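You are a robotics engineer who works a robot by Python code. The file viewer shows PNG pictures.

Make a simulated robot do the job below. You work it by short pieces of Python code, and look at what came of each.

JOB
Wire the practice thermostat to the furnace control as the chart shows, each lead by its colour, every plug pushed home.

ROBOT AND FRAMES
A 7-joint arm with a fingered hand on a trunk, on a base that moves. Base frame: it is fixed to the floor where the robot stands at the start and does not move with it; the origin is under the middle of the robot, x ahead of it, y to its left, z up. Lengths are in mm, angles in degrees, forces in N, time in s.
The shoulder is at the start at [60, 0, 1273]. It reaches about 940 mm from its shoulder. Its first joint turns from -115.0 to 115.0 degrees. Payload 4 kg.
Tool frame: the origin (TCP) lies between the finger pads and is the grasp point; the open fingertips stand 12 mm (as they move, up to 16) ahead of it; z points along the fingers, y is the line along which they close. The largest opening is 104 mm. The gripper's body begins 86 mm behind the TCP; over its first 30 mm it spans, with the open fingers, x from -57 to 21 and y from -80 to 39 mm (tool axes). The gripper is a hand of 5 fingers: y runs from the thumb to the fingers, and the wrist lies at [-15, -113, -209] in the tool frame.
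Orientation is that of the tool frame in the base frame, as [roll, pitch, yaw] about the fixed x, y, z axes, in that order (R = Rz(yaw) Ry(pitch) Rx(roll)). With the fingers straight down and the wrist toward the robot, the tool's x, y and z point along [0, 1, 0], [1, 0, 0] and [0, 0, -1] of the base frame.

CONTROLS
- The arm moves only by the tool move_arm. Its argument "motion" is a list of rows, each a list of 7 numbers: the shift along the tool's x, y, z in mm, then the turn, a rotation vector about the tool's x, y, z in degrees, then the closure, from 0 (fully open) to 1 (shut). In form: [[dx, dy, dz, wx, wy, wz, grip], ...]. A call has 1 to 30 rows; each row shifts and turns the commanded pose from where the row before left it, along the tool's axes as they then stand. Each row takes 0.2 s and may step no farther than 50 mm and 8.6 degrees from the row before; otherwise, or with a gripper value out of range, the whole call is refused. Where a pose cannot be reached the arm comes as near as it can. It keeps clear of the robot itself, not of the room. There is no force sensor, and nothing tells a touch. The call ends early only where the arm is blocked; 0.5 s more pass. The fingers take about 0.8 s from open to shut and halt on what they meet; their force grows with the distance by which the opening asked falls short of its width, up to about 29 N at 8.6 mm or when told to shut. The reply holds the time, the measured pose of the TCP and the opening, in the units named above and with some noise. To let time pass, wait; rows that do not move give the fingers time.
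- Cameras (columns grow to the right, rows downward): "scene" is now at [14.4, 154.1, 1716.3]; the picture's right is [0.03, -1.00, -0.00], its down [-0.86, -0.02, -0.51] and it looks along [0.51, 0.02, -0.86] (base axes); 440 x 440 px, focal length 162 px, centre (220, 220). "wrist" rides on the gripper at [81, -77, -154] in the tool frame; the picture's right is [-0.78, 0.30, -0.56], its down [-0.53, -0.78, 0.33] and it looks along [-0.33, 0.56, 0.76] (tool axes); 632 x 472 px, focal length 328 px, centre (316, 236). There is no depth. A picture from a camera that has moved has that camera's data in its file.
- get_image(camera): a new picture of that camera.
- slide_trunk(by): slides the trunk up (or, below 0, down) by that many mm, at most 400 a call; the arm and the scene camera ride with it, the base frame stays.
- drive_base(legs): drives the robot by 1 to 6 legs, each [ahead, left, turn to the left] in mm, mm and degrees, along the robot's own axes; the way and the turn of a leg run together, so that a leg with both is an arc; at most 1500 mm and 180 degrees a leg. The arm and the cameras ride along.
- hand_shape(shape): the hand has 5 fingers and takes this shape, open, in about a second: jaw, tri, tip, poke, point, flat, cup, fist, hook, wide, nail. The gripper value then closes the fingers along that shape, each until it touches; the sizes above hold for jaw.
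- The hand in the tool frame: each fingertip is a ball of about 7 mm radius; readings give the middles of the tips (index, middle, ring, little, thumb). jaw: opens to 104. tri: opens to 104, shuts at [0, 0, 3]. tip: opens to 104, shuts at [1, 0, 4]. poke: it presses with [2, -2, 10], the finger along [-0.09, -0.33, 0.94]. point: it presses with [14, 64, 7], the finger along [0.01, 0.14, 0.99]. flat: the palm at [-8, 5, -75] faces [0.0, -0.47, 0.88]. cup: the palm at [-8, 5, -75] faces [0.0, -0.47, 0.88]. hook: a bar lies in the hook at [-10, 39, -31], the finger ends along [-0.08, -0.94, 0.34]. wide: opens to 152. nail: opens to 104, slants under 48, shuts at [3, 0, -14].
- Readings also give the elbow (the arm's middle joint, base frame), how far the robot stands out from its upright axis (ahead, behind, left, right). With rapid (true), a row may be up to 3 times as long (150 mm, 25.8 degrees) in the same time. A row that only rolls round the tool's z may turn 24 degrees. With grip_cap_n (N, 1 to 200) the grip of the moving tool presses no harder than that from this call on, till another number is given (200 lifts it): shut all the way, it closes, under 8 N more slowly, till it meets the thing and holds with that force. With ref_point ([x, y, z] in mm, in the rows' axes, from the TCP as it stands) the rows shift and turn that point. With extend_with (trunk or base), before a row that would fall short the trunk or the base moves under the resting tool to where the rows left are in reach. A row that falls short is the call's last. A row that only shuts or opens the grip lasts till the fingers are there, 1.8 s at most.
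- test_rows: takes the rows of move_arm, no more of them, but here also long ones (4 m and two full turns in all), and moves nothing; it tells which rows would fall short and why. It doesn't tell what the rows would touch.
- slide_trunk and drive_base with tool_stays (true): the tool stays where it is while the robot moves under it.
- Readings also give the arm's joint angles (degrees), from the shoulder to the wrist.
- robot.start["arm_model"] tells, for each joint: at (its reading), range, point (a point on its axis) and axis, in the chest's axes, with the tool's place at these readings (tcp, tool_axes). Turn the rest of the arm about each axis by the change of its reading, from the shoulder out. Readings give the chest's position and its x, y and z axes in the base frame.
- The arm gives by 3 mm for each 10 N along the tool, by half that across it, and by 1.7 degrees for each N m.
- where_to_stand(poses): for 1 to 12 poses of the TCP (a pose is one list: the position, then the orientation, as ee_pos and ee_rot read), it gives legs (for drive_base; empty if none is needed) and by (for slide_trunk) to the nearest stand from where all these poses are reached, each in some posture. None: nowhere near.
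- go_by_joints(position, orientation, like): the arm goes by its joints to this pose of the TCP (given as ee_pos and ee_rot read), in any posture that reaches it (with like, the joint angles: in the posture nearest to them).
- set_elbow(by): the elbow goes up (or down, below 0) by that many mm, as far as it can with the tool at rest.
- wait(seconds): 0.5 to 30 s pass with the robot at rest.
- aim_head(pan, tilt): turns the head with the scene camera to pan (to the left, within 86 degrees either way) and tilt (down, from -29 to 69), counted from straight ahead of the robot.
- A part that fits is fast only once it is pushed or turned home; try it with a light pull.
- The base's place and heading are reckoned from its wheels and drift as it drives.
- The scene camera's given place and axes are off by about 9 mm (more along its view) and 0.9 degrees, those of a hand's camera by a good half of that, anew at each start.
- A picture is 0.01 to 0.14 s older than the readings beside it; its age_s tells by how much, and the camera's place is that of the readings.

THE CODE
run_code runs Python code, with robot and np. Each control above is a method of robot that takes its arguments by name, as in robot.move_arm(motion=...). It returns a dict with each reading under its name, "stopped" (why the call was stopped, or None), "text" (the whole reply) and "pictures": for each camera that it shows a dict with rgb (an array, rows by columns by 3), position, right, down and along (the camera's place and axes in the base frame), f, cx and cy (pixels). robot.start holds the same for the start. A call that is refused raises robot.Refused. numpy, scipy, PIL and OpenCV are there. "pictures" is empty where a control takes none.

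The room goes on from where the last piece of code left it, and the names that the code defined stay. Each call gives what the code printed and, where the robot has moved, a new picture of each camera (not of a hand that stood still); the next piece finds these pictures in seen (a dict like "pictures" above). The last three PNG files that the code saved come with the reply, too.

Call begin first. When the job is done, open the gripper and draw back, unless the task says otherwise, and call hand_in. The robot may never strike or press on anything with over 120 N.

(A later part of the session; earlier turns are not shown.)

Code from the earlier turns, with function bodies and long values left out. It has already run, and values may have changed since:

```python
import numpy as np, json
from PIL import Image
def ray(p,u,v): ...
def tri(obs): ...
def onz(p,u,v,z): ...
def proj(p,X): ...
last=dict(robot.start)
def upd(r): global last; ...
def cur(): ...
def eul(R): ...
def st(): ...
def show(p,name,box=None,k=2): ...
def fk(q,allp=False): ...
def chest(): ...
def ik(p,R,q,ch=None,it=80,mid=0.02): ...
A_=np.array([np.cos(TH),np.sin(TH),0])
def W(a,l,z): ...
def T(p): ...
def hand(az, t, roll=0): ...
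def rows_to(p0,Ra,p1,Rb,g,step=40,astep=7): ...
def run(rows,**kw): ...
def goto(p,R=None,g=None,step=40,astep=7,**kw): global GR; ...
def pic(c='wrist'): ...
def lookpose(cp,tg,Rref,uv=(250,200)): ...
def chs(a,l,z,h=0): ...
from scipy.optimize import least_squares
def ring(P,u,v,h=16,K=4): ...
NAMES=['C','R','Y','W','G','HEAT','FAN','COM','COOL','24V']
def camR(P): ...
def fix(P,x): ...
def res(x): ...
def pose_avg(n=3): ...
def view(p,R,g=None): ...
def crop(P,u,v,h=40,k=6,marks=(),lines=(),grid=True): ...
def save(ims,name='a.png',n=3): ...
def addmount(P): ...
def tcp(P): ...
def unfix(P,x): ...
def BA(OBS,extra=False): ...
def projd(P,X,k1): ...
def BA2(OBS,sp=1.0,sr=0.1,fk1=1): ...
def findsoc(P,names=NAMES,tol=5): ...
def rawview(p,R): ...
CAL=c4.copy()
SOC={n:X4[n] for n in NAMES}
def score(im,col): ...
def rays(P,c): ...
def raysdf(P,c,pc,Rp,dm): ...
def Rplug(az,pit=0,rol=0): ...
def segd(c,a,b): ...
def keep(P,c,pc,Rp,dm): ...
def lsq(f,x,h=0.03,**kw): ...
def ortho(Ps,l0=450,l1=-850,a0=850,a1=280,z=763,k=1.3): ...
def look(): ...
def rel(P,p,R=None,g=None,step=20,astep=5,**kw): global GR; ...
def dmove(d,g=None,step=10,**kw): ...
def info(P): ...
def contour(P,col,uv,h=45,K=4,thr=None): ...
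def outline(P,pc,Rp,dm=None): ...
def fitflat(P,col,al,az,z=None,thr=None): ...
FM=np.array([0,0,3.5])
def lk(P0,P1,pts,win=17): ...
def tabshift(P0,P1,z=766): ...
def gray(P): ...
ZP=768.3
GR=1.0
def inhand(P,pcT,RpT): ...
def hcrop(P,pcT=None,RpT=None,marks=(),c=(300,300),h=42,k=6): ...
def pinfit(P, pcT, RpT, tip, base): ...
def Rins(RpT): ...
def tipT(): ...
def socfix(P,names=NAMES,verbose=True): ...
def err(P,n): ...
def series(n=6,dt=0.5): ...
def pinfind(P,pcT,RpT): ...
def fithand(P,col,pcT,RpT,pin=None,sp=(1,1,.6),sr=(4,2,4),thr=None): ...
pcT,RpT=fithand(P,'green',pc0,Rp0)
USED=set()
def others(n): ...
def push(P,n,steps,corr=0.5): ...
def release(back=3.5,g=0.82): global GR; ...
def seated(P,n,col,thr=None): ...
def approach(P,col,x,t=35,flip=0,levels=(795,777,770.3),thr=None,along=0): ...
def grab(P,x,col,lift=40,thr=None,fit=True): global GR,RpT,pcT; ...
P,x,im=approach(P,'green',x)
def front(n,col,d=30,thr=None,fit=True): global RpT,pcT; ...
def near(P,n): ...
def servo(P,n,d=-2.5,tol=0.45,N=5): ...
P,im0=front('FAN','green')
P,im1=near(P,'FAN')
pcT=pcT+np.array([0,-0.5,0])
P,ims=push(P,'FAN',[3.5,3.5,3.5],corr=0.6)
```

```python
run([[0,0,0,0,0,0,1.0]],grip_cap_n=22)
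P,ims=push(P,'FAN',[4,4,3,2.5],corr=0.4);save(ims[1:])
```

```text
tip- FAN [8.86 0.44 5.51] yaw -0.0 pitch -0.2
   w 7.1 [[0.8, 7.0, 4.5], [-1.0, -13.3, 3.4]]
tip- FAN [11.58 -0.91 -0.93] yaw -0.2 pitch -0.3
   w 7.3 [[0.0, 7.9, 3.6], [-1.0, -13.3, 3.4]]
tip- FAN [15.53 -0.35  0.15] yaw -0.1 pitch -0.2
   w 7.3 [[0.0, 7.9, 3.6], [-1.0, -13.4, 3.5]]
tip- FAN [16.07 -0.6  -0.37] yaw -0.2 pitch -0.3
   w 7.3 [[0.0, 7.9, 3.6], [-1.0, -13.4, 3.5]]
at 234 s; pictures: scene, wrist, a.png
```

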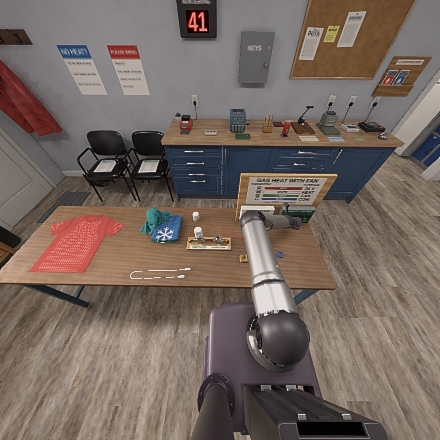

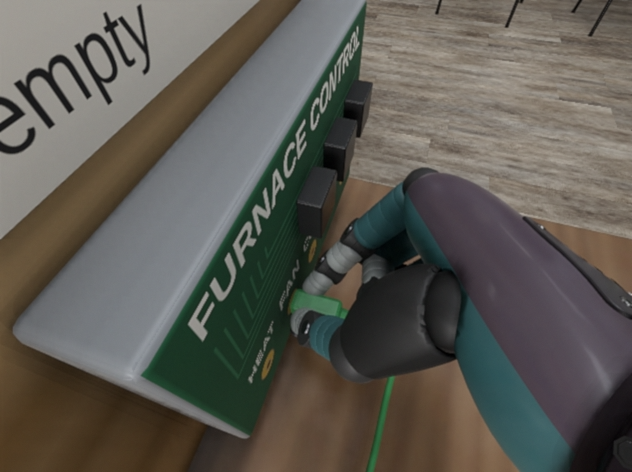

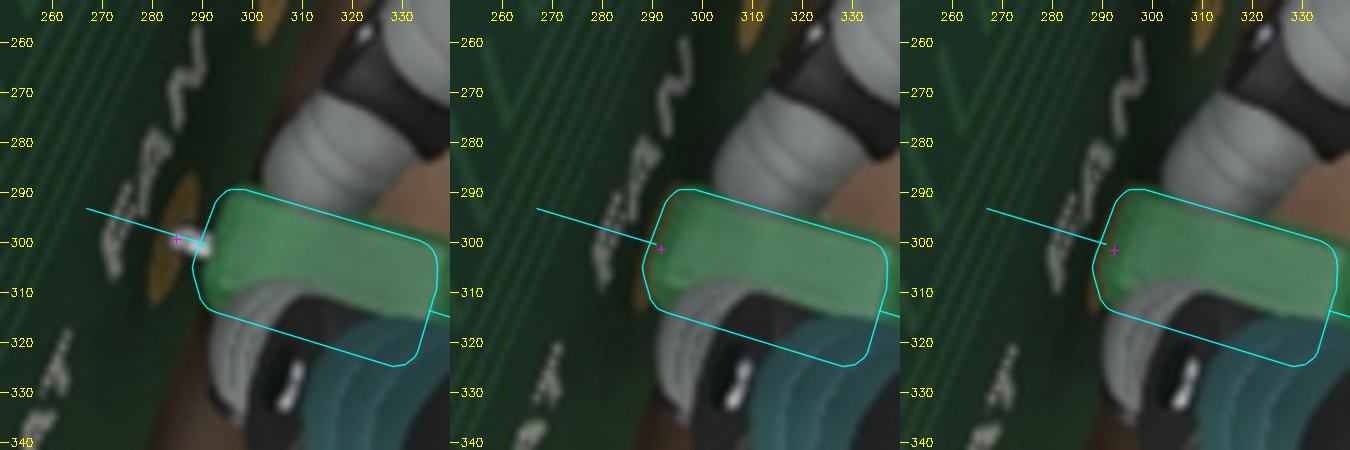

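```python
def push(P,n,steps,corr=0.5):
    ims=[]
    for d in steps:
        e=np.clip(T(P['pose'][0]+P['pose'][1]@tipT()-SOC[n]),-1.5,1.5)
        dmove((d,-e[1]*corr,-e[2]*corr),step=2);P=socfix(look(),others(n),verbose=False);err(P,n)
        ims.append(hcrop(P,pcT,RpT,c=(295,297),h=45,k=5,marks=[proj(P,SOC[n])]))
    return P,ims
def socfix(P,names=NAMES,verbose=True):
    raw=unfix(P,CAL);f=findsoc(raw,names,tol=4)
    def hidden(n):  # behind a relay
        o=P['position']
        for s_ in np.arange(1,22,1.5):
            X=T(SOC[n]+(o-SOC[n])*s_/((SOC[n]-o)@A_))
            if -735<X[1]<-625 and 845<X[2]<895: return True
        return False
    f=[q for q in f if not hidden(q[1])]
    def r(t):
        Q=dict(P);Q['position']=P['position']+t;return np.r_[np.concatenate([proj(Q,SOC[n])-c for _,n,c in f])/0.2,t/0.7]
    if not f: print('no sockets');return P
    rho=lambda t:(lambda v:np.r_[np.sign(v[:-3])*np.sqrt(2*np.log1p(v[:-3]**2/2)),v[-3:]])(r(t))
    o=least_squares(rho,least_squares(r,np.zeros(3)).x);Q=dict(P);Q['position']=P['position']+o.x;Q['pose']=(P['pose'][0]+o.x,P['pose'][1])
    if verbose or np.abs(o.x).max()>1.8: print('socfix',[n for _,n,c in f],T(o.x),'px %.2f'%(r(o.x)[:-3].std()*.2))
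    return Q
P,ims=push(P,'FAN',[1.5],corr=0.3)
Q=release(back=4.5);USED.add('FAN');P=socfix(look(),others('FAN'))
im=seated(P,'FAN','green',thr=38)
goto(W(600,-560,950),hand(30,20),g=0.72,step=25)
goto(W(520,-480,1020),hand(80,0,20));M1=look()
Image.fromarray(ortho([M1],l0=-100,k=1.3)).save('b.png');save([im,crop(P,*proj(P,SOC['FAN']-13*A_),h=42,k=6)])
```

```text
tip- FAN [17.17 -0.1   0.57] yaw -0.3 pitch -0.3
open 19.4 [[1.1, 14.0, 4.4], [-0.1, -18.1, 3.3]]
socfix ['HEAT'] [0.46 0.27 0.12] px 0.01
FAN green gap 0.77 [0.54 1.39 1.58 0.17] n 86 sd 0.29
off by [-0.83  0.4  -2.9 ] 0.481073470241711
off by [ 2.42 -1.37  1.9 ] 0.2448776644952614
at 246 s; pictures: scene, wrist, b.png, a.png
```

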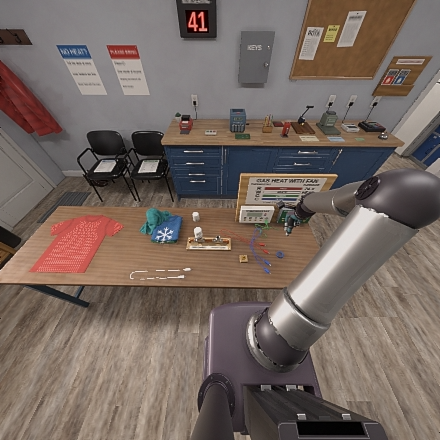

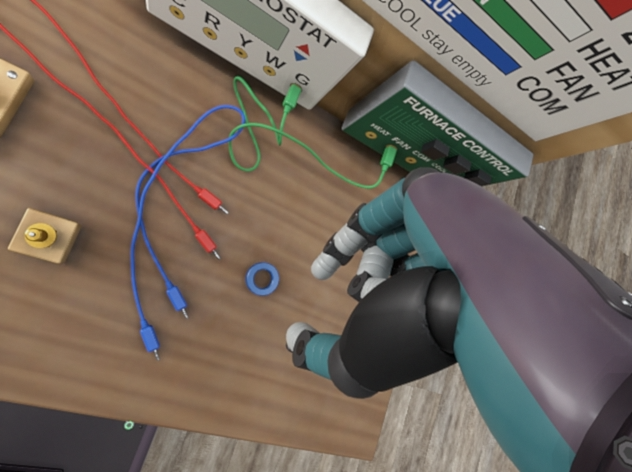

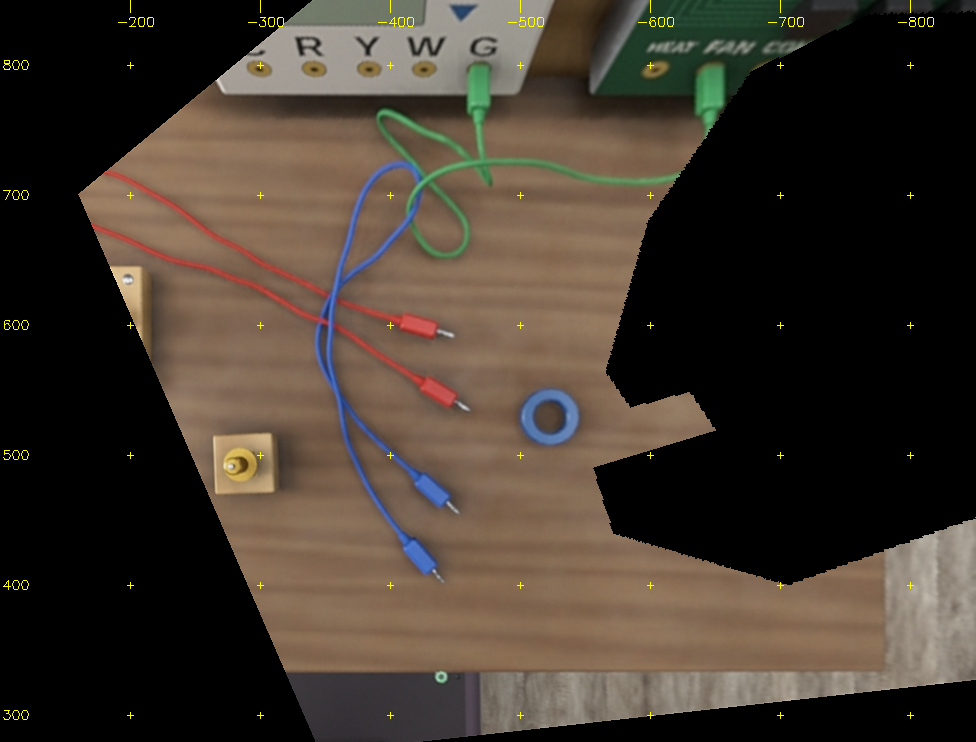

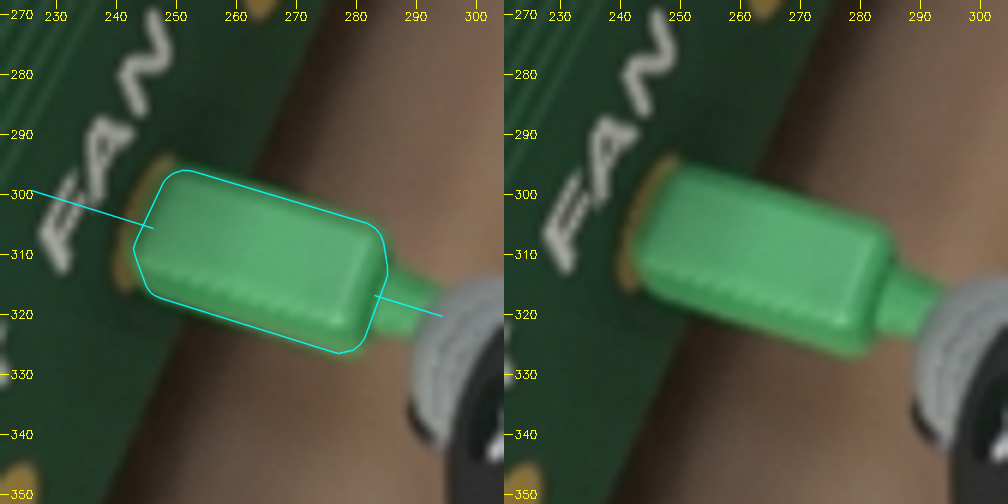

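```python
goto(W(590,-440,880),hand(80,10,0));P=look();Pk=P
u=proj(P,W(700,-420,768));v=proj(P,W(600,-355,766))
save([crop(P,*u,h=70,k=5),crop(P,*v,h=70,k=5)])
```

```text
off by [-3.45  3.27 -2.9 ] 0.3162277298936487
at 248 s; pictures: scene, wrist, a.png
```

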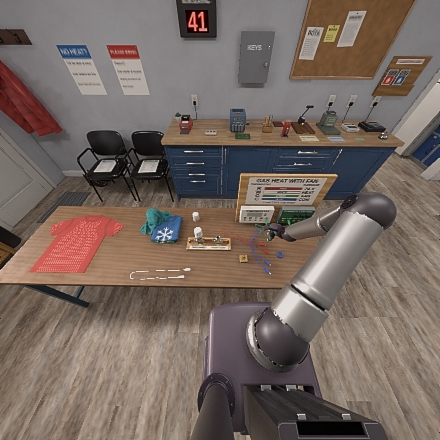

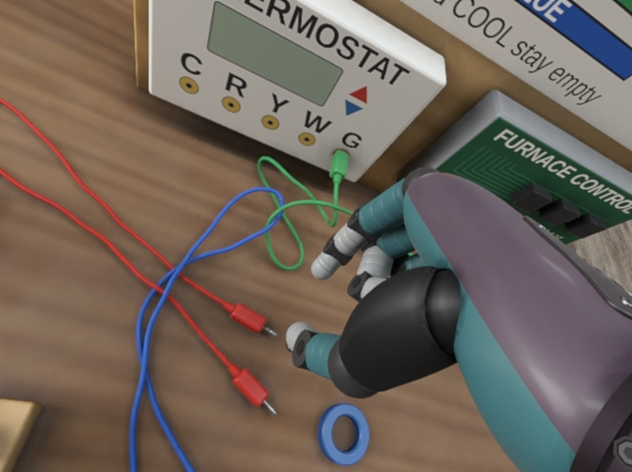

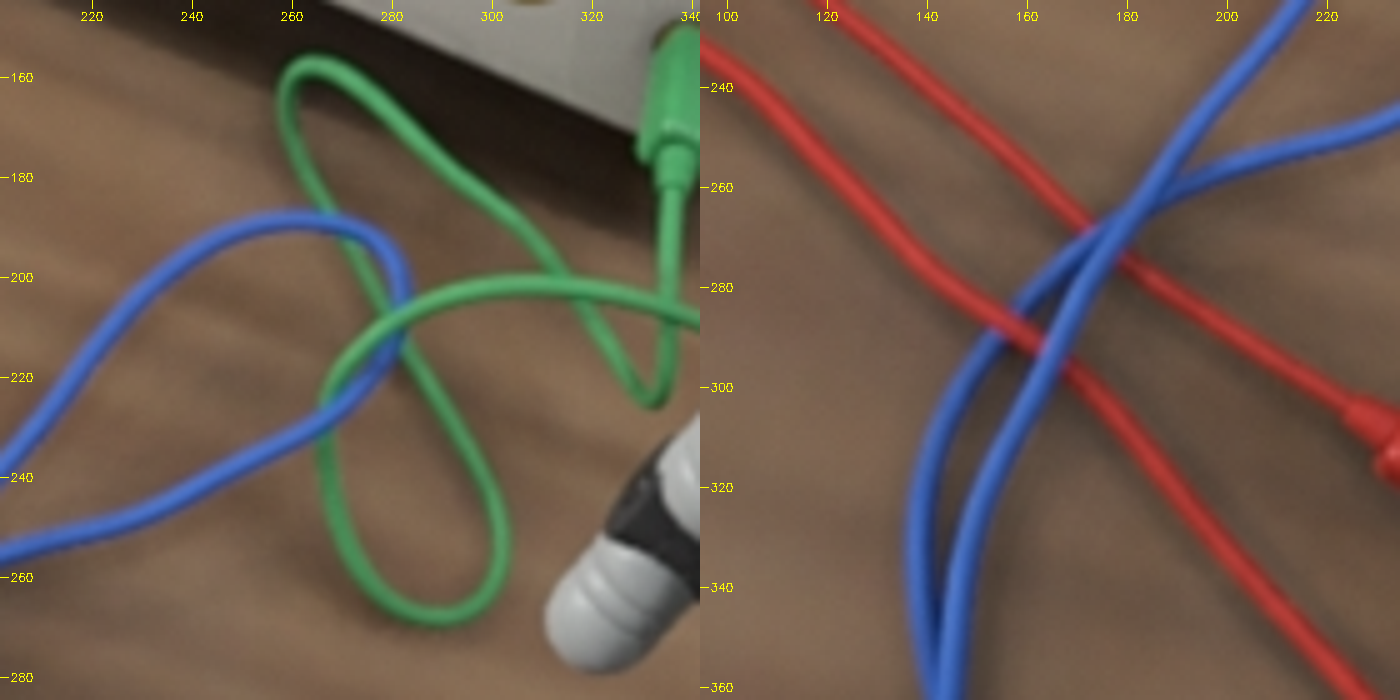

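```python
st();print(T(chest()[0]))
for q0 in [[37,106,52,60,121,-88,72],[10,70,10,80,120,-80,100],[10,70,0,80,-60,80,-100]]:
    q,e,m,Pj=ik(W(422,-424,773),hand(-135,35),q0);print(q.round(),round(e,1),round(m),T(Pj[3]).round(),T(Pj[5]).round())
    for a,l,z,az in [(422,-424,860,-135),(480,-430,880,-100),(560,-400,880,-50),(640,-340,860,0),(740,-315,830,0)]:
        q,e,m,Pj=ik(W(a,l,z),hand(az,35),q);print('    ',q.round(),round(e,1),round(m),T(Pj[3]).round(),T(Pj[5]).round())
```

```text
pos [709.7, -178.8, 877.1] rot [-179.8, -9.9, 102.4] w 30.1 q [42.6, 59.1, 22.5, 102.8, -15.5, -11.7, -5.8] elbow [476.1, -345.7, 1391.3] t 248.1
[  27.16 -300.96 1211.8 ]
[ 41.  99.  51.  65. 123. -95.  74.] 0.0 20 [ 349. -524. 1157.] [ 596. -411.  936.]
     [ 44.  87.  51.  75. 130. -97.  77.] 0.0 18 [ 343. -537. 1229.] [ 596. -411. 1023.]
     [ 27.  79.  40.  75. 124. -97.  52.] 0.0 18 [ 394. -453. 1279.] [ 615. -319. 1043.]
     [ 11.  70.  27.  87. 105. -79.  29.] 0.0 36 [ 411. -359. 1329.] [ 562. -226. 1043.]
     [  2.  67.  14.  96.  72. -53.  22.] 0.0 56 [ 409. -308. 1348.] [ 508. -227. 1023.]
     [  3.  80.  20.  70.  78. -55.   3.] 0.0 60 [ 431. -310. 1275.] [ 608. -202.  993.]
[ 41.  99.  50.  65. 124. -94.  74.] 0.0 21 [ 351. -523. 1160.] [ 596. -411.  936.]
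     [ 44.  87.  51.  75. 130. -97.  77.] 0.0 18 [ 343. -537. 1229.] [ 596. -411. 1023.]
     [ 27.  79.  40.  75. 124. -97.  52.] 0.0 18 [ 394. -453. 1279.] [ 615. -319. 1043.]
     [ 11.  70.  27.  87. 105. -79.  29.] 0.0 36 [ 411. -359. 1329.] [ 562. -226. 1043.]
     [  2.  67.  14.  96.  72. -53.  22.] 0.0 56 [ 409. -308. 1348.] [ 508. -227. 1023.]
     [  3.  80.  20.  70.  78. -55.   3.] 0.0 60 [ 431. -310. 1275.] [ 608. -202.  993.]
[  29.   89.   27.   65.  -32.   84. -117.] 0.0 31 [ 395. -465. 1218.] [ 596. -411.  936.]
     [  32.   77.   30.   75.  -30.   87. -115.] 0.0 28 [ 379. -476. 1290.] [ 596. -411. 1023.]
     [  19.   73.   25.   75.  -44.   89. -134.] 0.0 26 [ 406. -403. 1311.] [ 615. -319. 1043.]
     [   4.   68.   17.   87.  -66.   73. -153.] 0.0 19 [ 410. -318. 1344.] [ 562. -226. 1043.]
     [ -27.   69.  -22.   96.  -88.   27. -152.] 0.0 20 [ 377. -149. 1338.] [ 508. -227. 1023.]
     [  -9.   77.    1.   70.  -85.   43. -172.] 12.5 0 [ 423. -239. 1288.] [ 607. -202.  993.]
at 248 s; pictures: none, as the robot has not moved
```

```python
goto(W(540,-420,970),hand(40,25),g=0.72)
r=upd(robot.go_by_joints(position=W(520,-400,970).tolist(),orientation=eul(hand(-10,35)).tolist(),like=[8,55,14,110,72,-60,22]));st()
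for a,l,z,az in [(490,-420,930,-60),(450,-430,900,-100),(440,-405,850,-135)]:
    goto(W(a,l,z),hand(az,35),step=25,astep=6);st()
P=look();info(P);x,im=fitflat(P,'blue',(422,-424),-137);save([im])
```

```text
pos [633.3, -171.6, 969.9] rot [-179.8, -34.8, 12.3] w 30.1 q [1.7, 42.6, 7.5, 122.7, 80.4, -49.6, 28.5] elbow [412.1, -159.3, 1471.6] t 252.9
pos [613.2, -202.5, 929.8] rot [179.9, -35.1, -37.5] w 30.1 q [3.5, 56.7, 11.9, 98.9, 124.1, -70.4, 30.5] elbow [465.1, -148.5, 1405.7] t 255.3
pos [581.2, -225.4, 899.9] rot [-179.7, -35.2, -77.8] w 30.1 q [11.7, 65.8, 12.5, 83.6, 147.2, -81.1, 41.6] elbow [508.2, -181.2, 1358.0] t 257.2
pos [561.5, -207.4, 850.8] rot [179.7, -34.9, -112.4] w 30.1 q [30.7, 81.5, 33.8, 70.2, 147.5, -89.6, 67.6] elbow [532.7, -288.3, 1268.2] t 258.9
tcp [ 440.86 -404.61  850.63] az -135.0 t 34.9 roll 0.3 w 30.1 ft [[0.2, 20.5, 4.5], [0.0, -22.5, 2.5]] q [30.7, 81.5, 33.8, 70.2, 147.6, -89.7, 67.5] elb [ 383. -470. 1268.]
fit blue [ 422.7  -423.3  -138.75] n 52 mean -0.25 sd 0.63
at 259 s; pictures: scene, wrist, a.png
```

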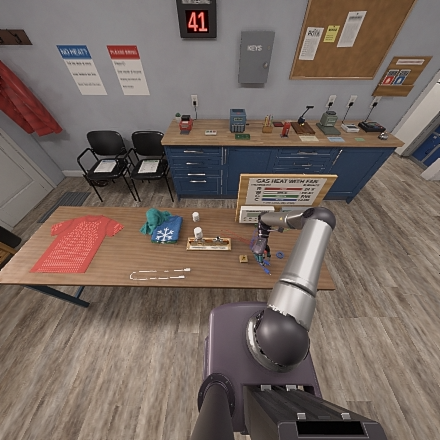

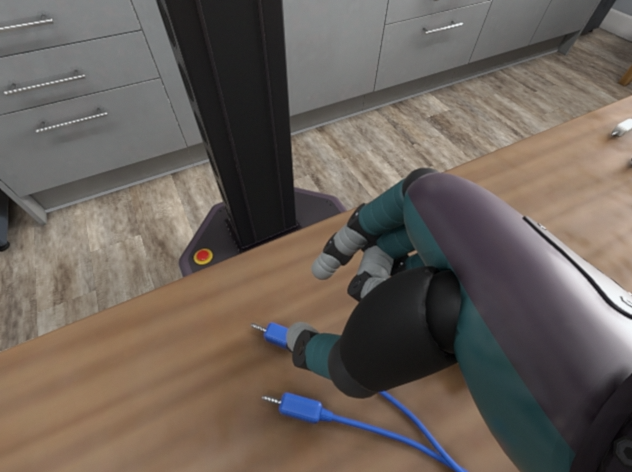

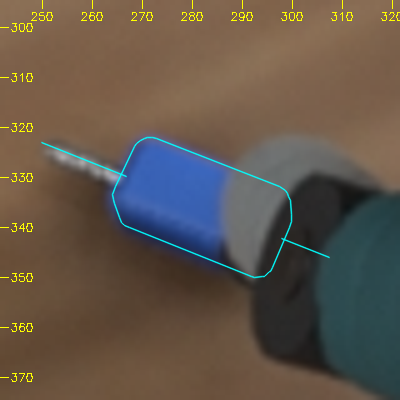

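```python
x=np.array([421,-424.5,-137.5])
P,x,im=approach(P,'blue',x,levels=(795,777,770.0))
P=grab(P,x,'blue')
```

```text
fit blue [ 422.58 -423.49 -138.35] n 97 mean 0.06 sd 0.18
fit blue [ 422.05 -423.42 -138.13] n 99 mean -0.11 sd 0.23
to go [-0.03 -0.32 -0.23]
tcp [ 423.56 -421.78  773.11] az -138.1 t 34.7 roll 0.2 w 30.1 ft [[0.2, 20.5, 4.5], [0.0, -22.5, 2.5]] q [33.2, 90.7, 33.3, 64.8, 143.5, -86.0, 67.1] elb [ 381. -486. 1205.]
plug in tool [-0.91 -0.23  5.22]
tcp [ 422.27 -422.25  813.08] az -138.0 t 34.7 roll 0.2 w 9.4 ft [[1.9, 10.7, 4.9], [-0.4, -13.3, 1.6]] q [34.8, 85.1, 34.5, 70.3, 144.5, -87.1, 68.4] elb [ 371. -497. 1237.]
inhand d [-0.34  0.38  0.03 -6.18  0.94  1.09  0.28] n 59 sd 0.19 pin [265.74 290.54] [286.25 296.11] [-0.18  0.03 -0.14]
at 271 s; pictures: scene, wrist, a.png
```

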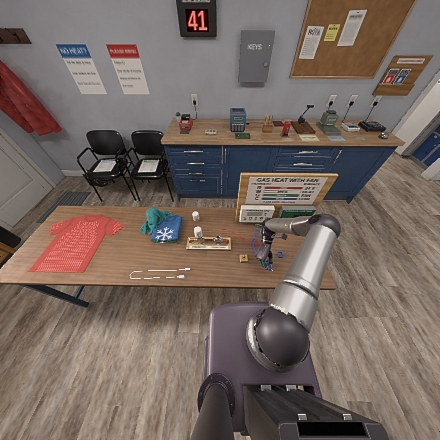

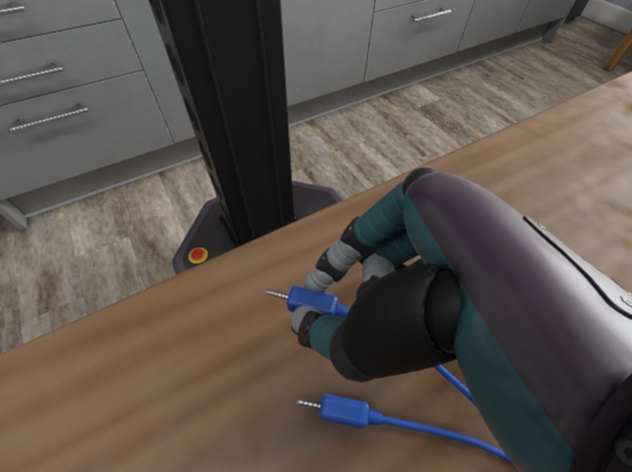

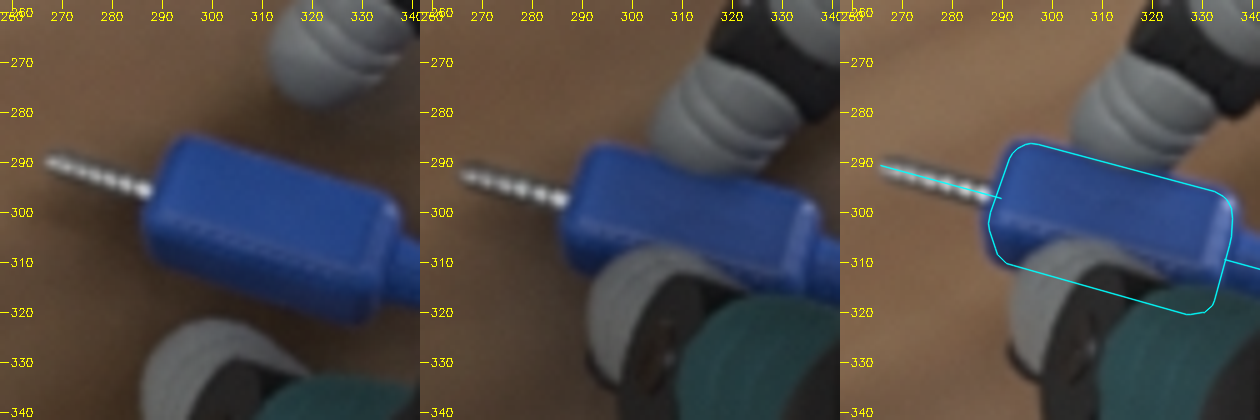

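```python
for a,l,z,az in [(450,-420,900,-130),(500,-420,950,-90),(570,-400,950,-45),(640,-350,920,0)]:
    goto(W(a,l,z),hand(az,35),step=25,astep=6);st()
P,im0=front('C','blue')
P,im1=near(P,'C');save([im0,im1])
```

```text
pos [578.4, -218.1, 898.9] rot [179.6, -35.2, -107.6] w 8.8 q [32.6, 75.9, 37.6, 72.3, 144.6, -95.7, 65.5] elbow [526.4, -303.0, 1294.0] t 271.9
off by [-1.62  3.07 -0.4 ] 1.12840111484597e-14
pos [620.7, -194.7, 949.6] rot [-180.0, -35.0, -67.6] w 8.8 q [23.4, 67.9, 38.9, 80.0, 126.1, -98.8, 44.9] elbow [517.5, -248.5, 1339.3] t 273.9
pos [680.1, -153.3, 952.4] rot [179.8, -35.2, -22.4] w 8.7 q [18.6, 62.6, 37.5, 92.3, 100.3, -86.5, 24.0] elbow [501.9, -219.9, 1367.4] t 276.1
pos [726.2, -80.9, 920.0] rot [-179.7, -35.2, 22.2] w 8.8 q [18.7, 62.3, 33.2, 101.4, 67.8, -64.4, 11.4] elbow [500.8, -220.6, 1370.7] t 278.6
socfix ['C', 'R', 'Y', 'W'] [-0.65 -0.26 -0.42] px 0.03
tcp [ 695.82 -315.31  831.57] az -1.1 t 35.6 roll 0.0 w 8.8 ft [[1.9, 10.7, 4.9], [-0.7, -13.0, 3.2]] q [10.6, 79.3, 31.3, 80.8, 66.6, -65.0, 9.6] elb [ 421. -360. 1271.]
inhand d [ 0.48  0.58 -0.09  1.53  2.24 -1.56  0.54] n 62 sd 0.17 pin [265.66 291.06] [286.6  296.95] [-0.37 -0.23 -0.09]
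tip- C [-28.85   0.24  -0.19] yaw -1.8 pitch -2.2
socfix ['C', 'R', 'Y', 'W'] [-0.74 -0.48 -0.42] px 0.11
tip- C [-6.97 -0.67 -1.19] yaw 0.0 pitch 0.0
tip- C [-4.15 -0.69 -0.02] yaw -0.0 pitch 0.0
tip- C [-2.44  0.11 -0.87] yaw -0.0 pitch 0.0
tip- C [-2.78  0.17  0.73] yaw 0.1 pitch 0.0
tip- C [-2.82  0.28  0.8 ] yaw 0.1 pitch 0.0
tip- C [-2.85  0.85 -1.35] yaw 0.0 pitch 0.0
at 290 s; pictures: scene, wrist, a.png
```

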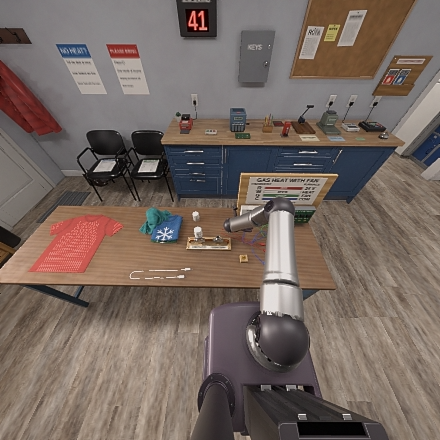

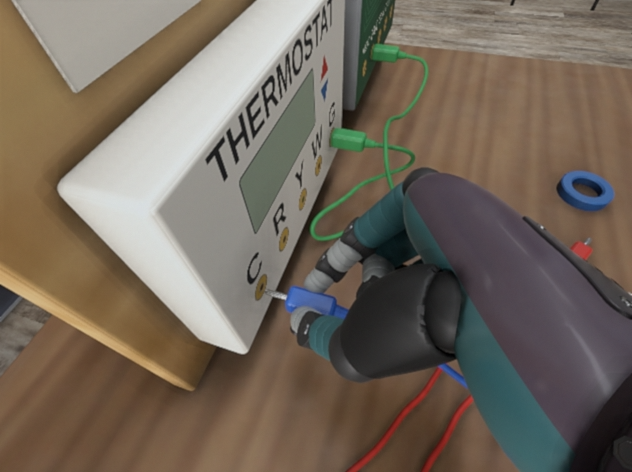

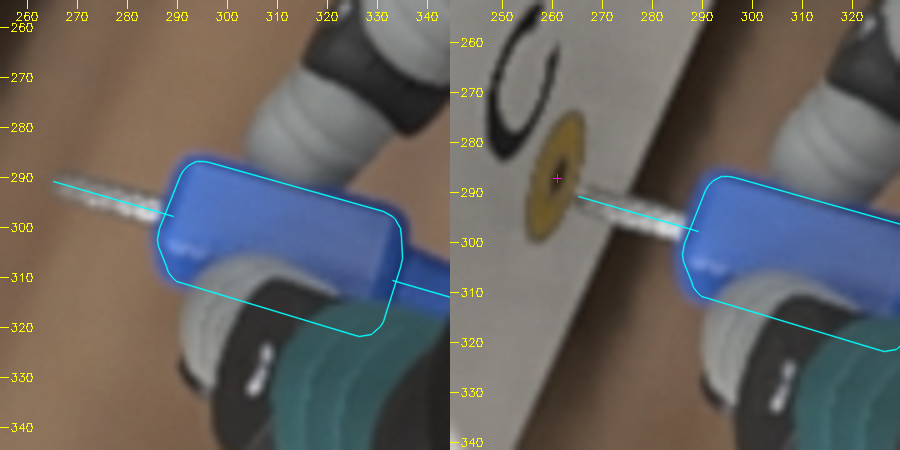

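```python
P,ims=push(P,'C',[2,3.5,3.5],corr=0.55);save(ims)
```

```text
tip- C [-1.03 -0.98  0.1 ] yaw 0.0 pitch -0.0
tip- C [ 2.56 -0.34 -0.43] yaw -0.1 pitch 0.0
tip- C [ 5.97 -1.05 -0.29] yaw -0.1 pitch -0.1
at 294 s; pictures: scene, wrist, a.png
```

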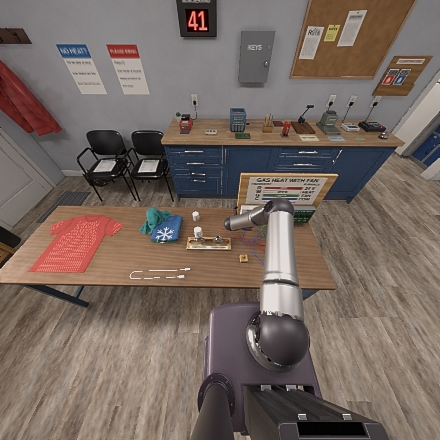

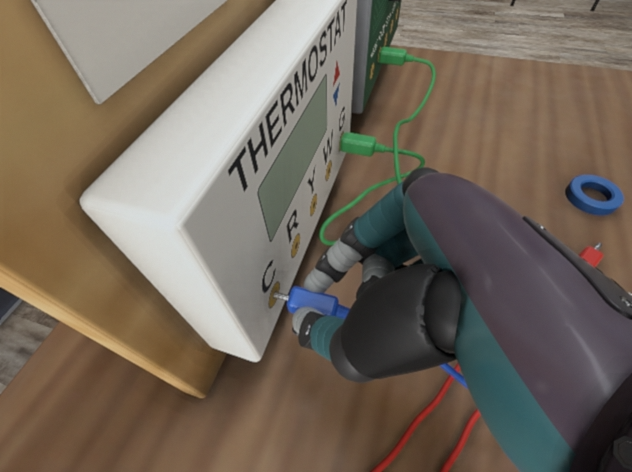

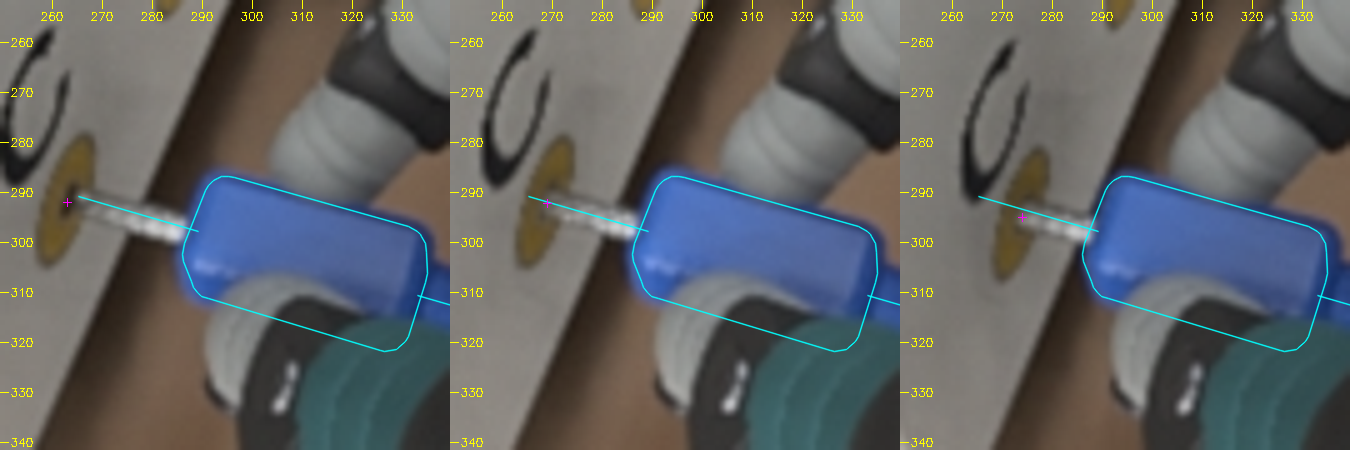

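```python
P,ims=push(P,'C',[2],corr=0.4)
run([[0,0,0,0,0,0,1.0]],grip_cap_n=22)
P,ims=push(P,'C',[4,4,3,2.5,2],corr=0.4);save(ims[2:])
```

```text
tip- C [ 7.98 -0.35 -0.16] yaw -0.1 pitch -0.1
tip- C [9.79 0.28 0.29] yaw -0.3 pitch -0.2
tip- C [11.59 -0.33 -0.12] yaw -0.2 pitch -0.2
tip- C [15.54  0.14  0.28] yaw -0.3 pitch -0.3
tip- C [16.58 -0.1   0.01] yaw -0.3 pitch -0.4
tip- C [18.29  0.46  0.46] yaw -0.4 pitch -0.3
at 302 s; pictures: scene, wrist, a.png
```

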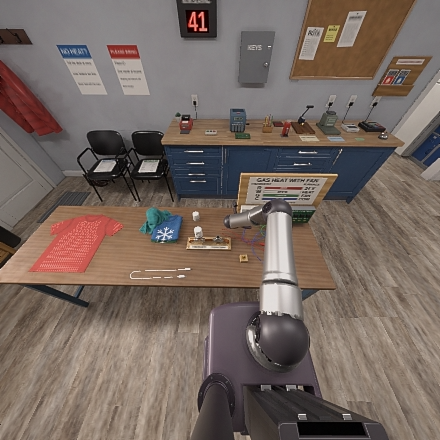

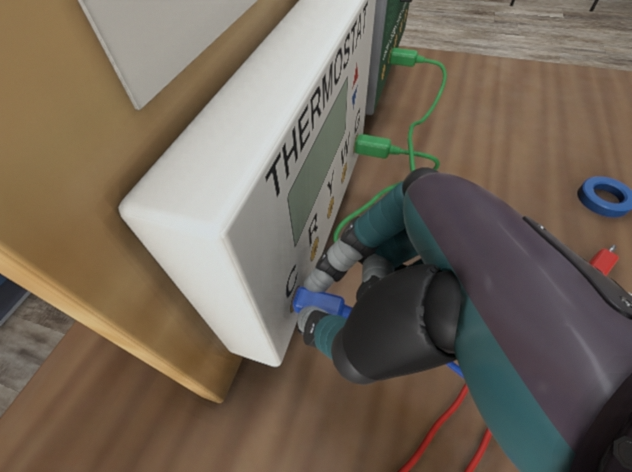

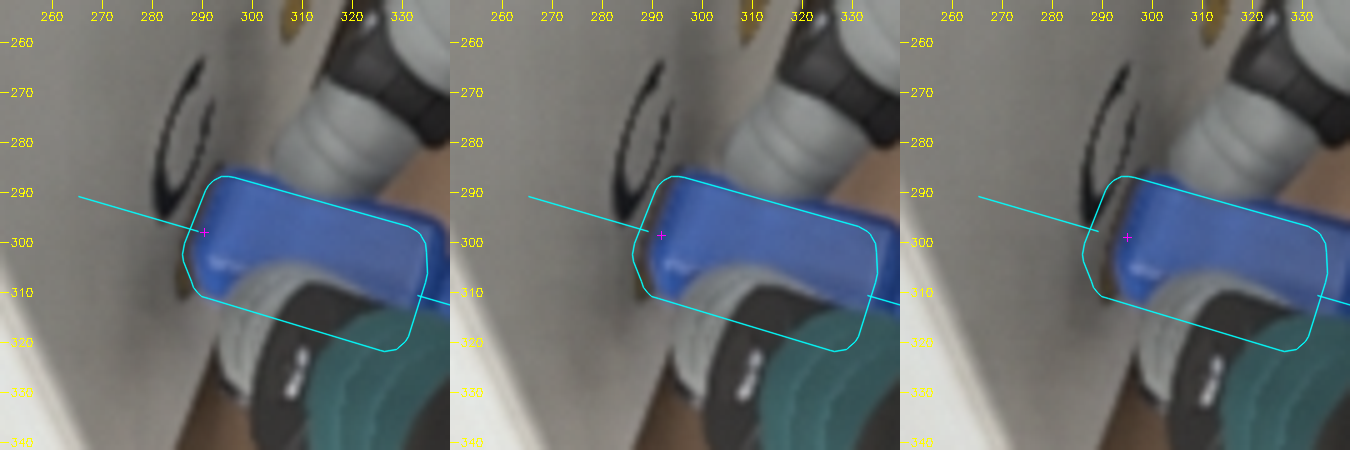

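```python
Q=release(back=6);USED.add('C');P=socfix(look(),others('C'))
im=seated(P,'C','blue')
goto(W(620,-350,950),hand(30,20),g=0.72,step=25)
goto(W(520,-480,1000),hand(80,0,20));M1=look()
Image.fromarray(ortho([M1],l0=-100,k=1.3)).save('b.png');save([im,crop(P,*proj(P,SOC['C']-13*A_),h=42,k=6)])
```

```text
open 17.1 [[0.1, 16.2, 4.7], [0.4, -16.7, 2.7]]
socfix ['R', 'Y', 'W'] [-0.16  0.32 -0.24] px 0.03
C blue gap 0.96 [ 0.85  0.75 -2.98  0.52] n 88 sd 0.47
at 313 s; pictures: scene, wrist, b.png, a.png
```

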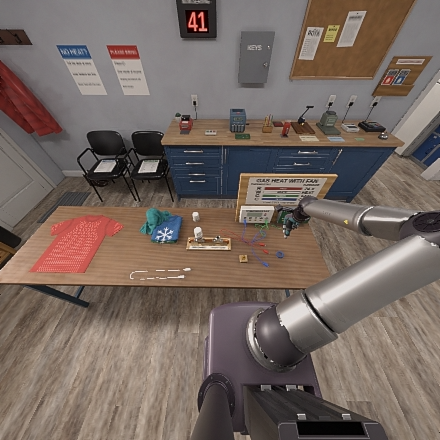

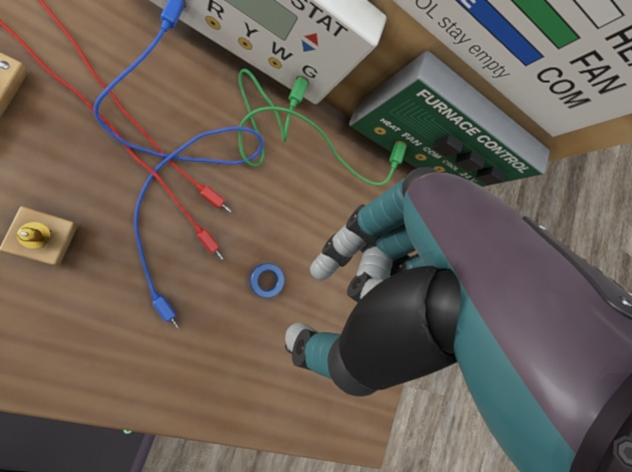

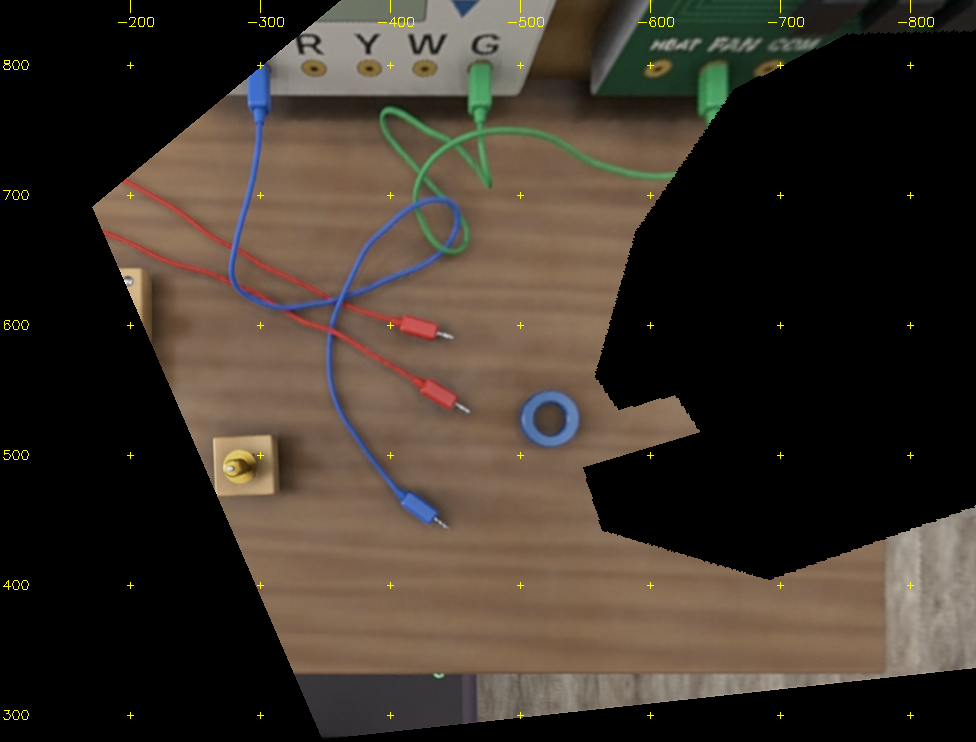

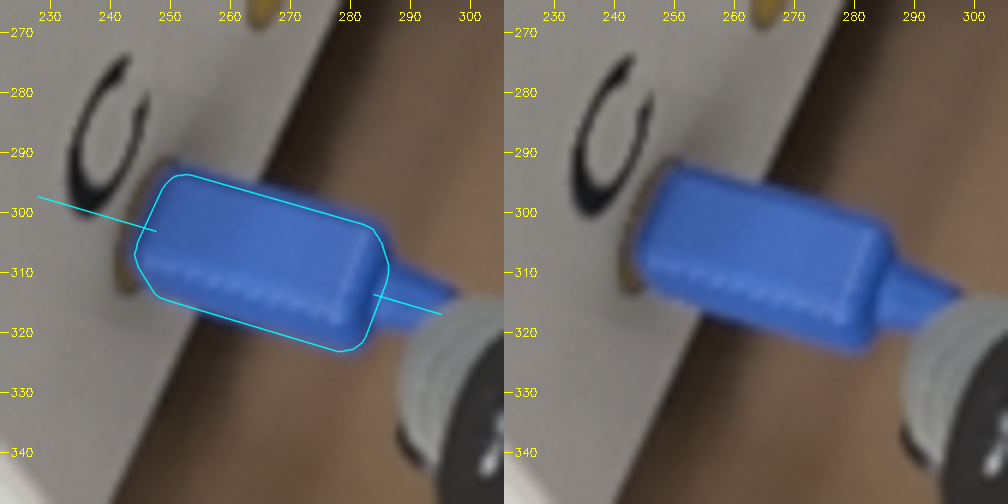

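```python
r=upd(robot.go_by_joints(position=W(530,-450,930).tolist(),orientation=eul(hand(63,0)).tolist(),like=[25,50,0,110,0,-25,-10]));st()
goto(W(530,-470,830),hand(63,0),step=25);P=look();info(P)
x,im=fitflat(P,'red',(548,-436),-117);x2,im2=fitflat(P,'red',(600,-421),-104)
P,x,im=approach(P,'red',x,t=0,flip=180,levels=(795,777,770.0))
P=grab(P,x,'red',fit=False)
```

```text
pos [661.8, -213.9, 929.7] rot [-179.8, 0.1, 85.2] w 26.2 q [16.2, 42.9, -3.3, 117.7, 13.0, -17.5, -3.5] elbow [427.9, -215.6, 1472.3] t 316.4
tcp [ 530.6  -468.74  829.86] az 63.2 t 0.1 roll 0.2 w 26.2 ft [[0.2, 21.1, 3.8], [-0.2, -22.4, 3.8]] q [22.2, 60.7, 0.1, 110.2, 6.8, -28.2, -1.7] elb [ 367. -412. 1385.]
fit red [ 547.67 -437.3  -121.24] n 83 mean 0.12 sd 0.19
fit red [ 597.99 -422.36 -106.21] n 87 mean 0.06 sd 0.22
fit red [ 548.41 -435.97 -121.78] n 90 mean 0.14 sd 0.13
fit red [ 547.26 -437.16 -121.57] n 95 mean 0.16 sd 0.14
to go [0.3  0.92 0.13]
tcp [ 546.96 -438.08  773.37] az 58.2 t -0.1 roll -0.1 w 26.2 ft [[0.2, 21.1, 3.8], [-0.2, -22.4, 3.8]] q [13.4, 70.3, -1.8, 103.3, 19.3, -30.3, -0.7] elb [ 406. -371. 1333.]
plug in tool [ 0.95 -0.23  5.07]
tcp [ 549.23 -437.94  811.35] az 58.2 t -0.0 roll -0.1 w 6.2 ft [[0.9, 9.0, 5.6], [-0.3, -13.0, 3.4]] q [12.5, 63.9, -2.7, 106.9, 20.2, -27.5, -1.3] elb [ 393. -364. 1367.]
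at 328 s; pictures: scene, wrist, a.png
```

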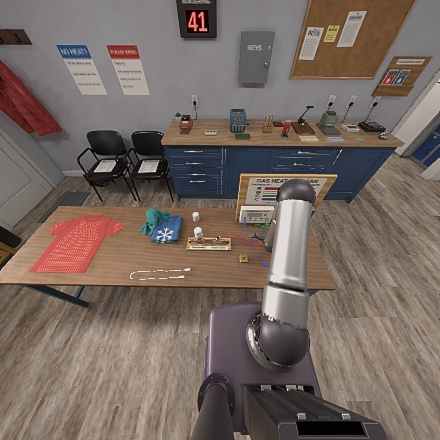

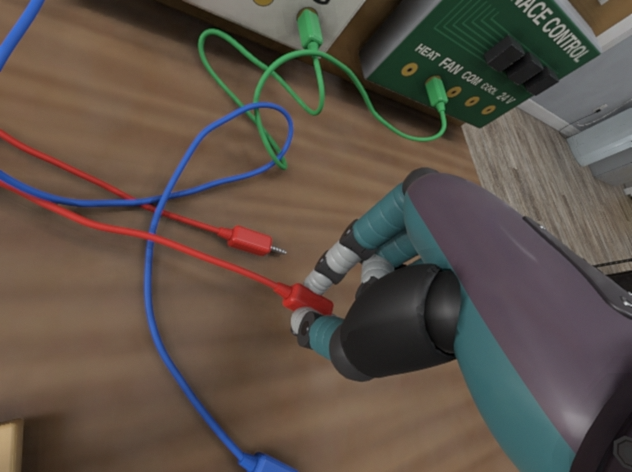

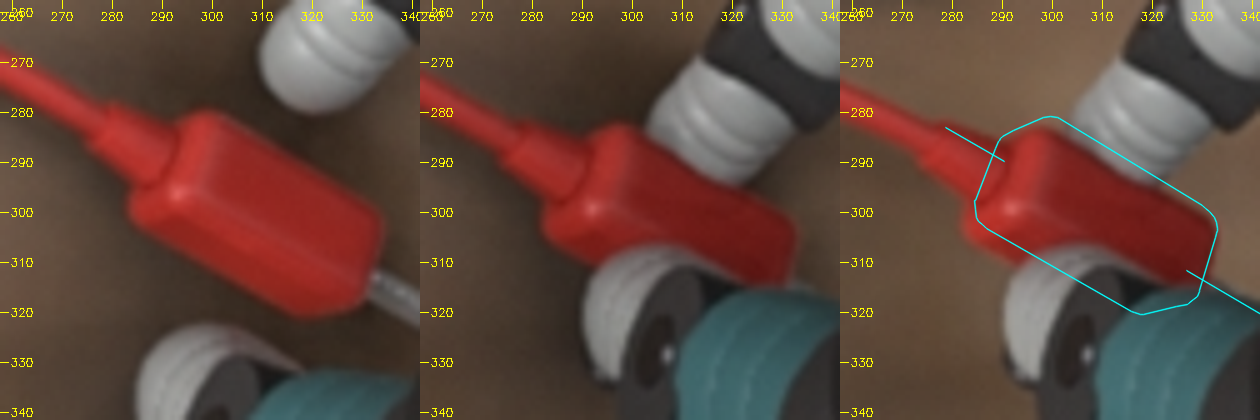

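```python
goto(W(610,-490,850),hand(80,0),step=20,astep=5);st()
goto(W(635,-620,840),hand(130,0),step=20,astep=5);st()
goto(W(635,-630,785),hand(135,0),step=15);P=look();info(P)
```

```text
off by [1.8  2.07 4.3 ] 0.2450201700651094
pos [752.5, -218.5, 854.3] rot [179.8, 0.1, 102.5] w 6.2 q [33.0, 61.8, 10.7, 94.7, -12.2, -11.8, -7.4] elbow [495.5, -298.7, 1378.8] t 329.3
off by [-1.15 -3.66 -2.6 ] 0.14142134726243355
pos [822.2, -334.9, 837.4] rot [179.9, 0.0, 152.5] w 6.2 q [63.7, 96.1, 66.1, 47.2, -38.8, 53.0, -76.7] elbow [455.2, -473.2, 1177.2] t 332.2
tcp [ 634.77 -628.55  787.75] az 134.8 t 0.3 roll -0.1 w 6.2 ft [[0.9, 9.0, 5.6], [-0.3, -13.0, 3.4]] q [57.9, 103.0, 67.4, 32.8, -37.1, 59.4, -88.0] elb [ 271. -587. 1132.]
at 335 s; pictures: scene, wrist
```

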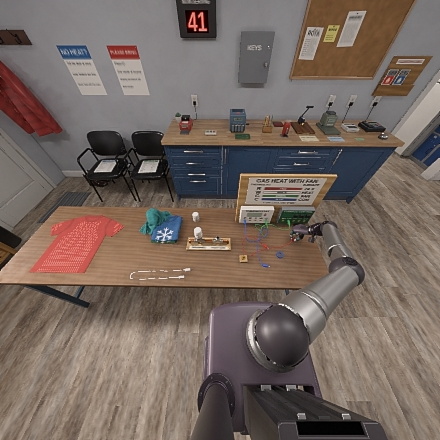

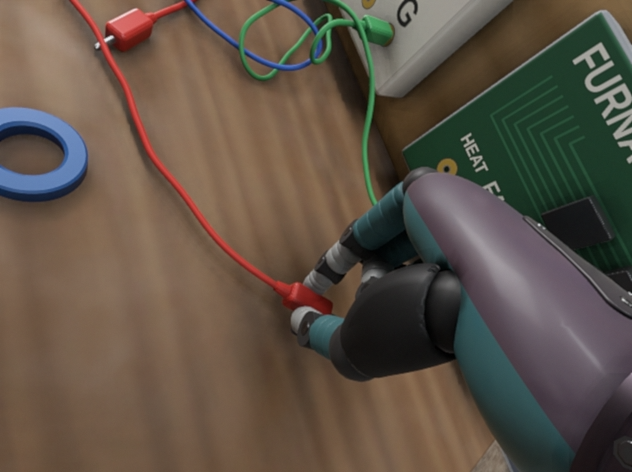

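```python
def setdown(P,g=0.72):
    global GR
    p,R=P['pose'];dz=ZP+0.3-(p+R@pcT)[2];dmove((0,0,dz),step=5)
    GR=g;run([[0,0,0,0,0,0,g]]);dmove((0,0,45),step=12)
setdown(P)
goto(W(590,-600,900),hand(110,0),step=25)
goto(W(520,-600,1000),hand(80,0,20));M1=look()
goto(W(520,-400,1000),hand(80,0,20));M2=look()
Image.fromarray(ortho([M1,M2],l0=-100,k=1.3)).save('b.png')
```

```text
off by [-0.52  1.9   3.2 ] 0.17325543476925737
off by [-1.31 -4.53 -1.7 ] 0.3743054840229794
at 345 s; pictures: scene, wrist, b.png
```

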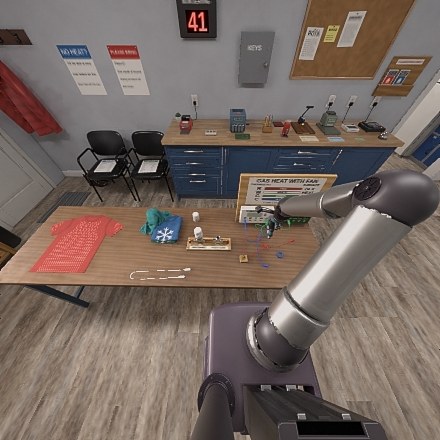

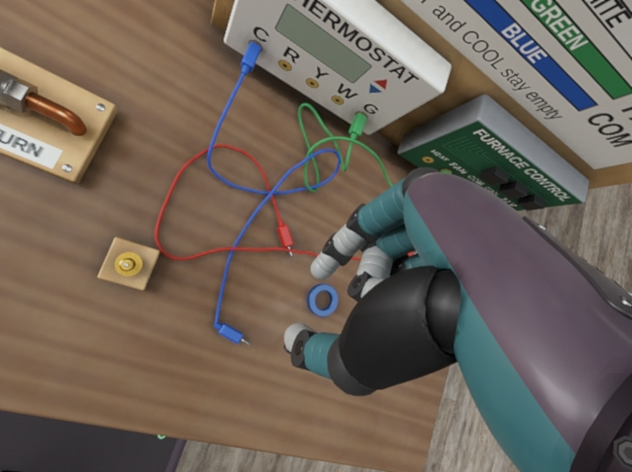

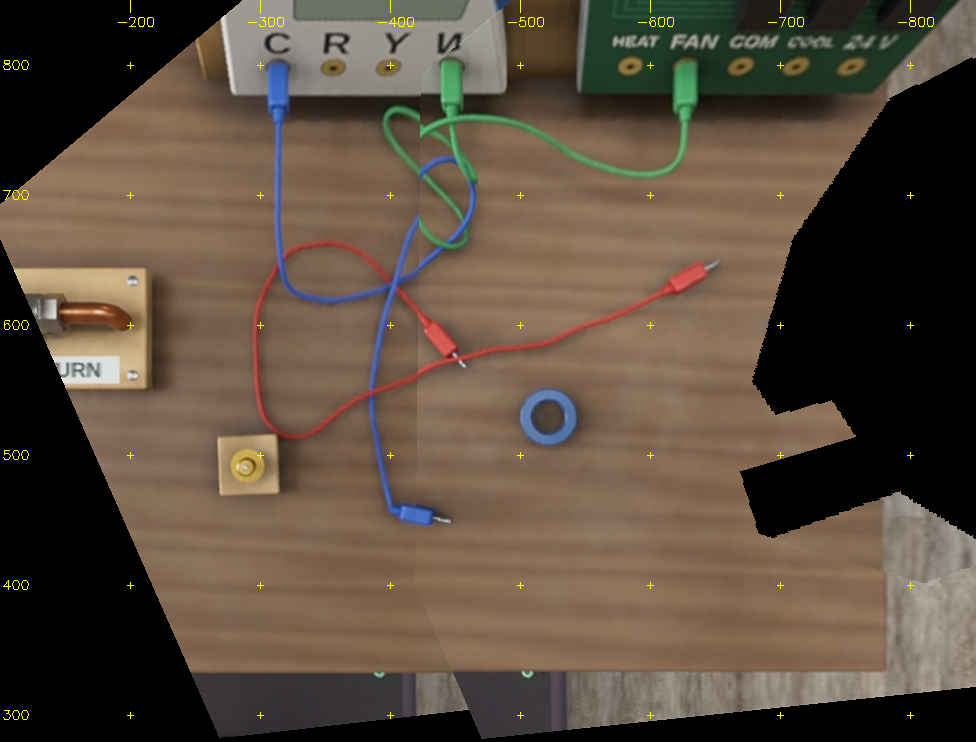

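```python
r=upd(robot.go_by_joints(position=W(540,-500,980).tolist(),orientation=eul(hand(-10,35)).tolist(),like=[15,55,10,110,72,-50,22]));st()
goto(W(600,-590,900),hand(-55,35),step=25,astep=6)
goto(W(615,-592,840),hand(-60,35),step=20);P=look();info(P)
x,im=fitflat(P,'red',(636,-628),-60);save([im])
```

```text
pos [690.7, -255.0, 980.4] rot [179.9, -34.7, 12.4] w 28.0 q [19.1, 42.2, 8.8, 118.5, 69.3, -44.3, 21.6] elbow [426.8, -229.6, 1470.6] t 348.4
tcp [ 615.49 -590.94  841.18] az -60.2 t 35.0 roll 0.1 w 28.0 ft [[-0.3, 20.9, 3.6], [0.1, -23.4, 3.1]] q [19.0, 81.1, 11.9, 58.7, 113.6, -71.7, 8.1] elb [ 414. -408. 1266.]
fit red [ 634.63 -628.41  -60.61] n 75 mean -0.12 sd 0.27
at 352 s; pictures: scene, wrist, a.png
```

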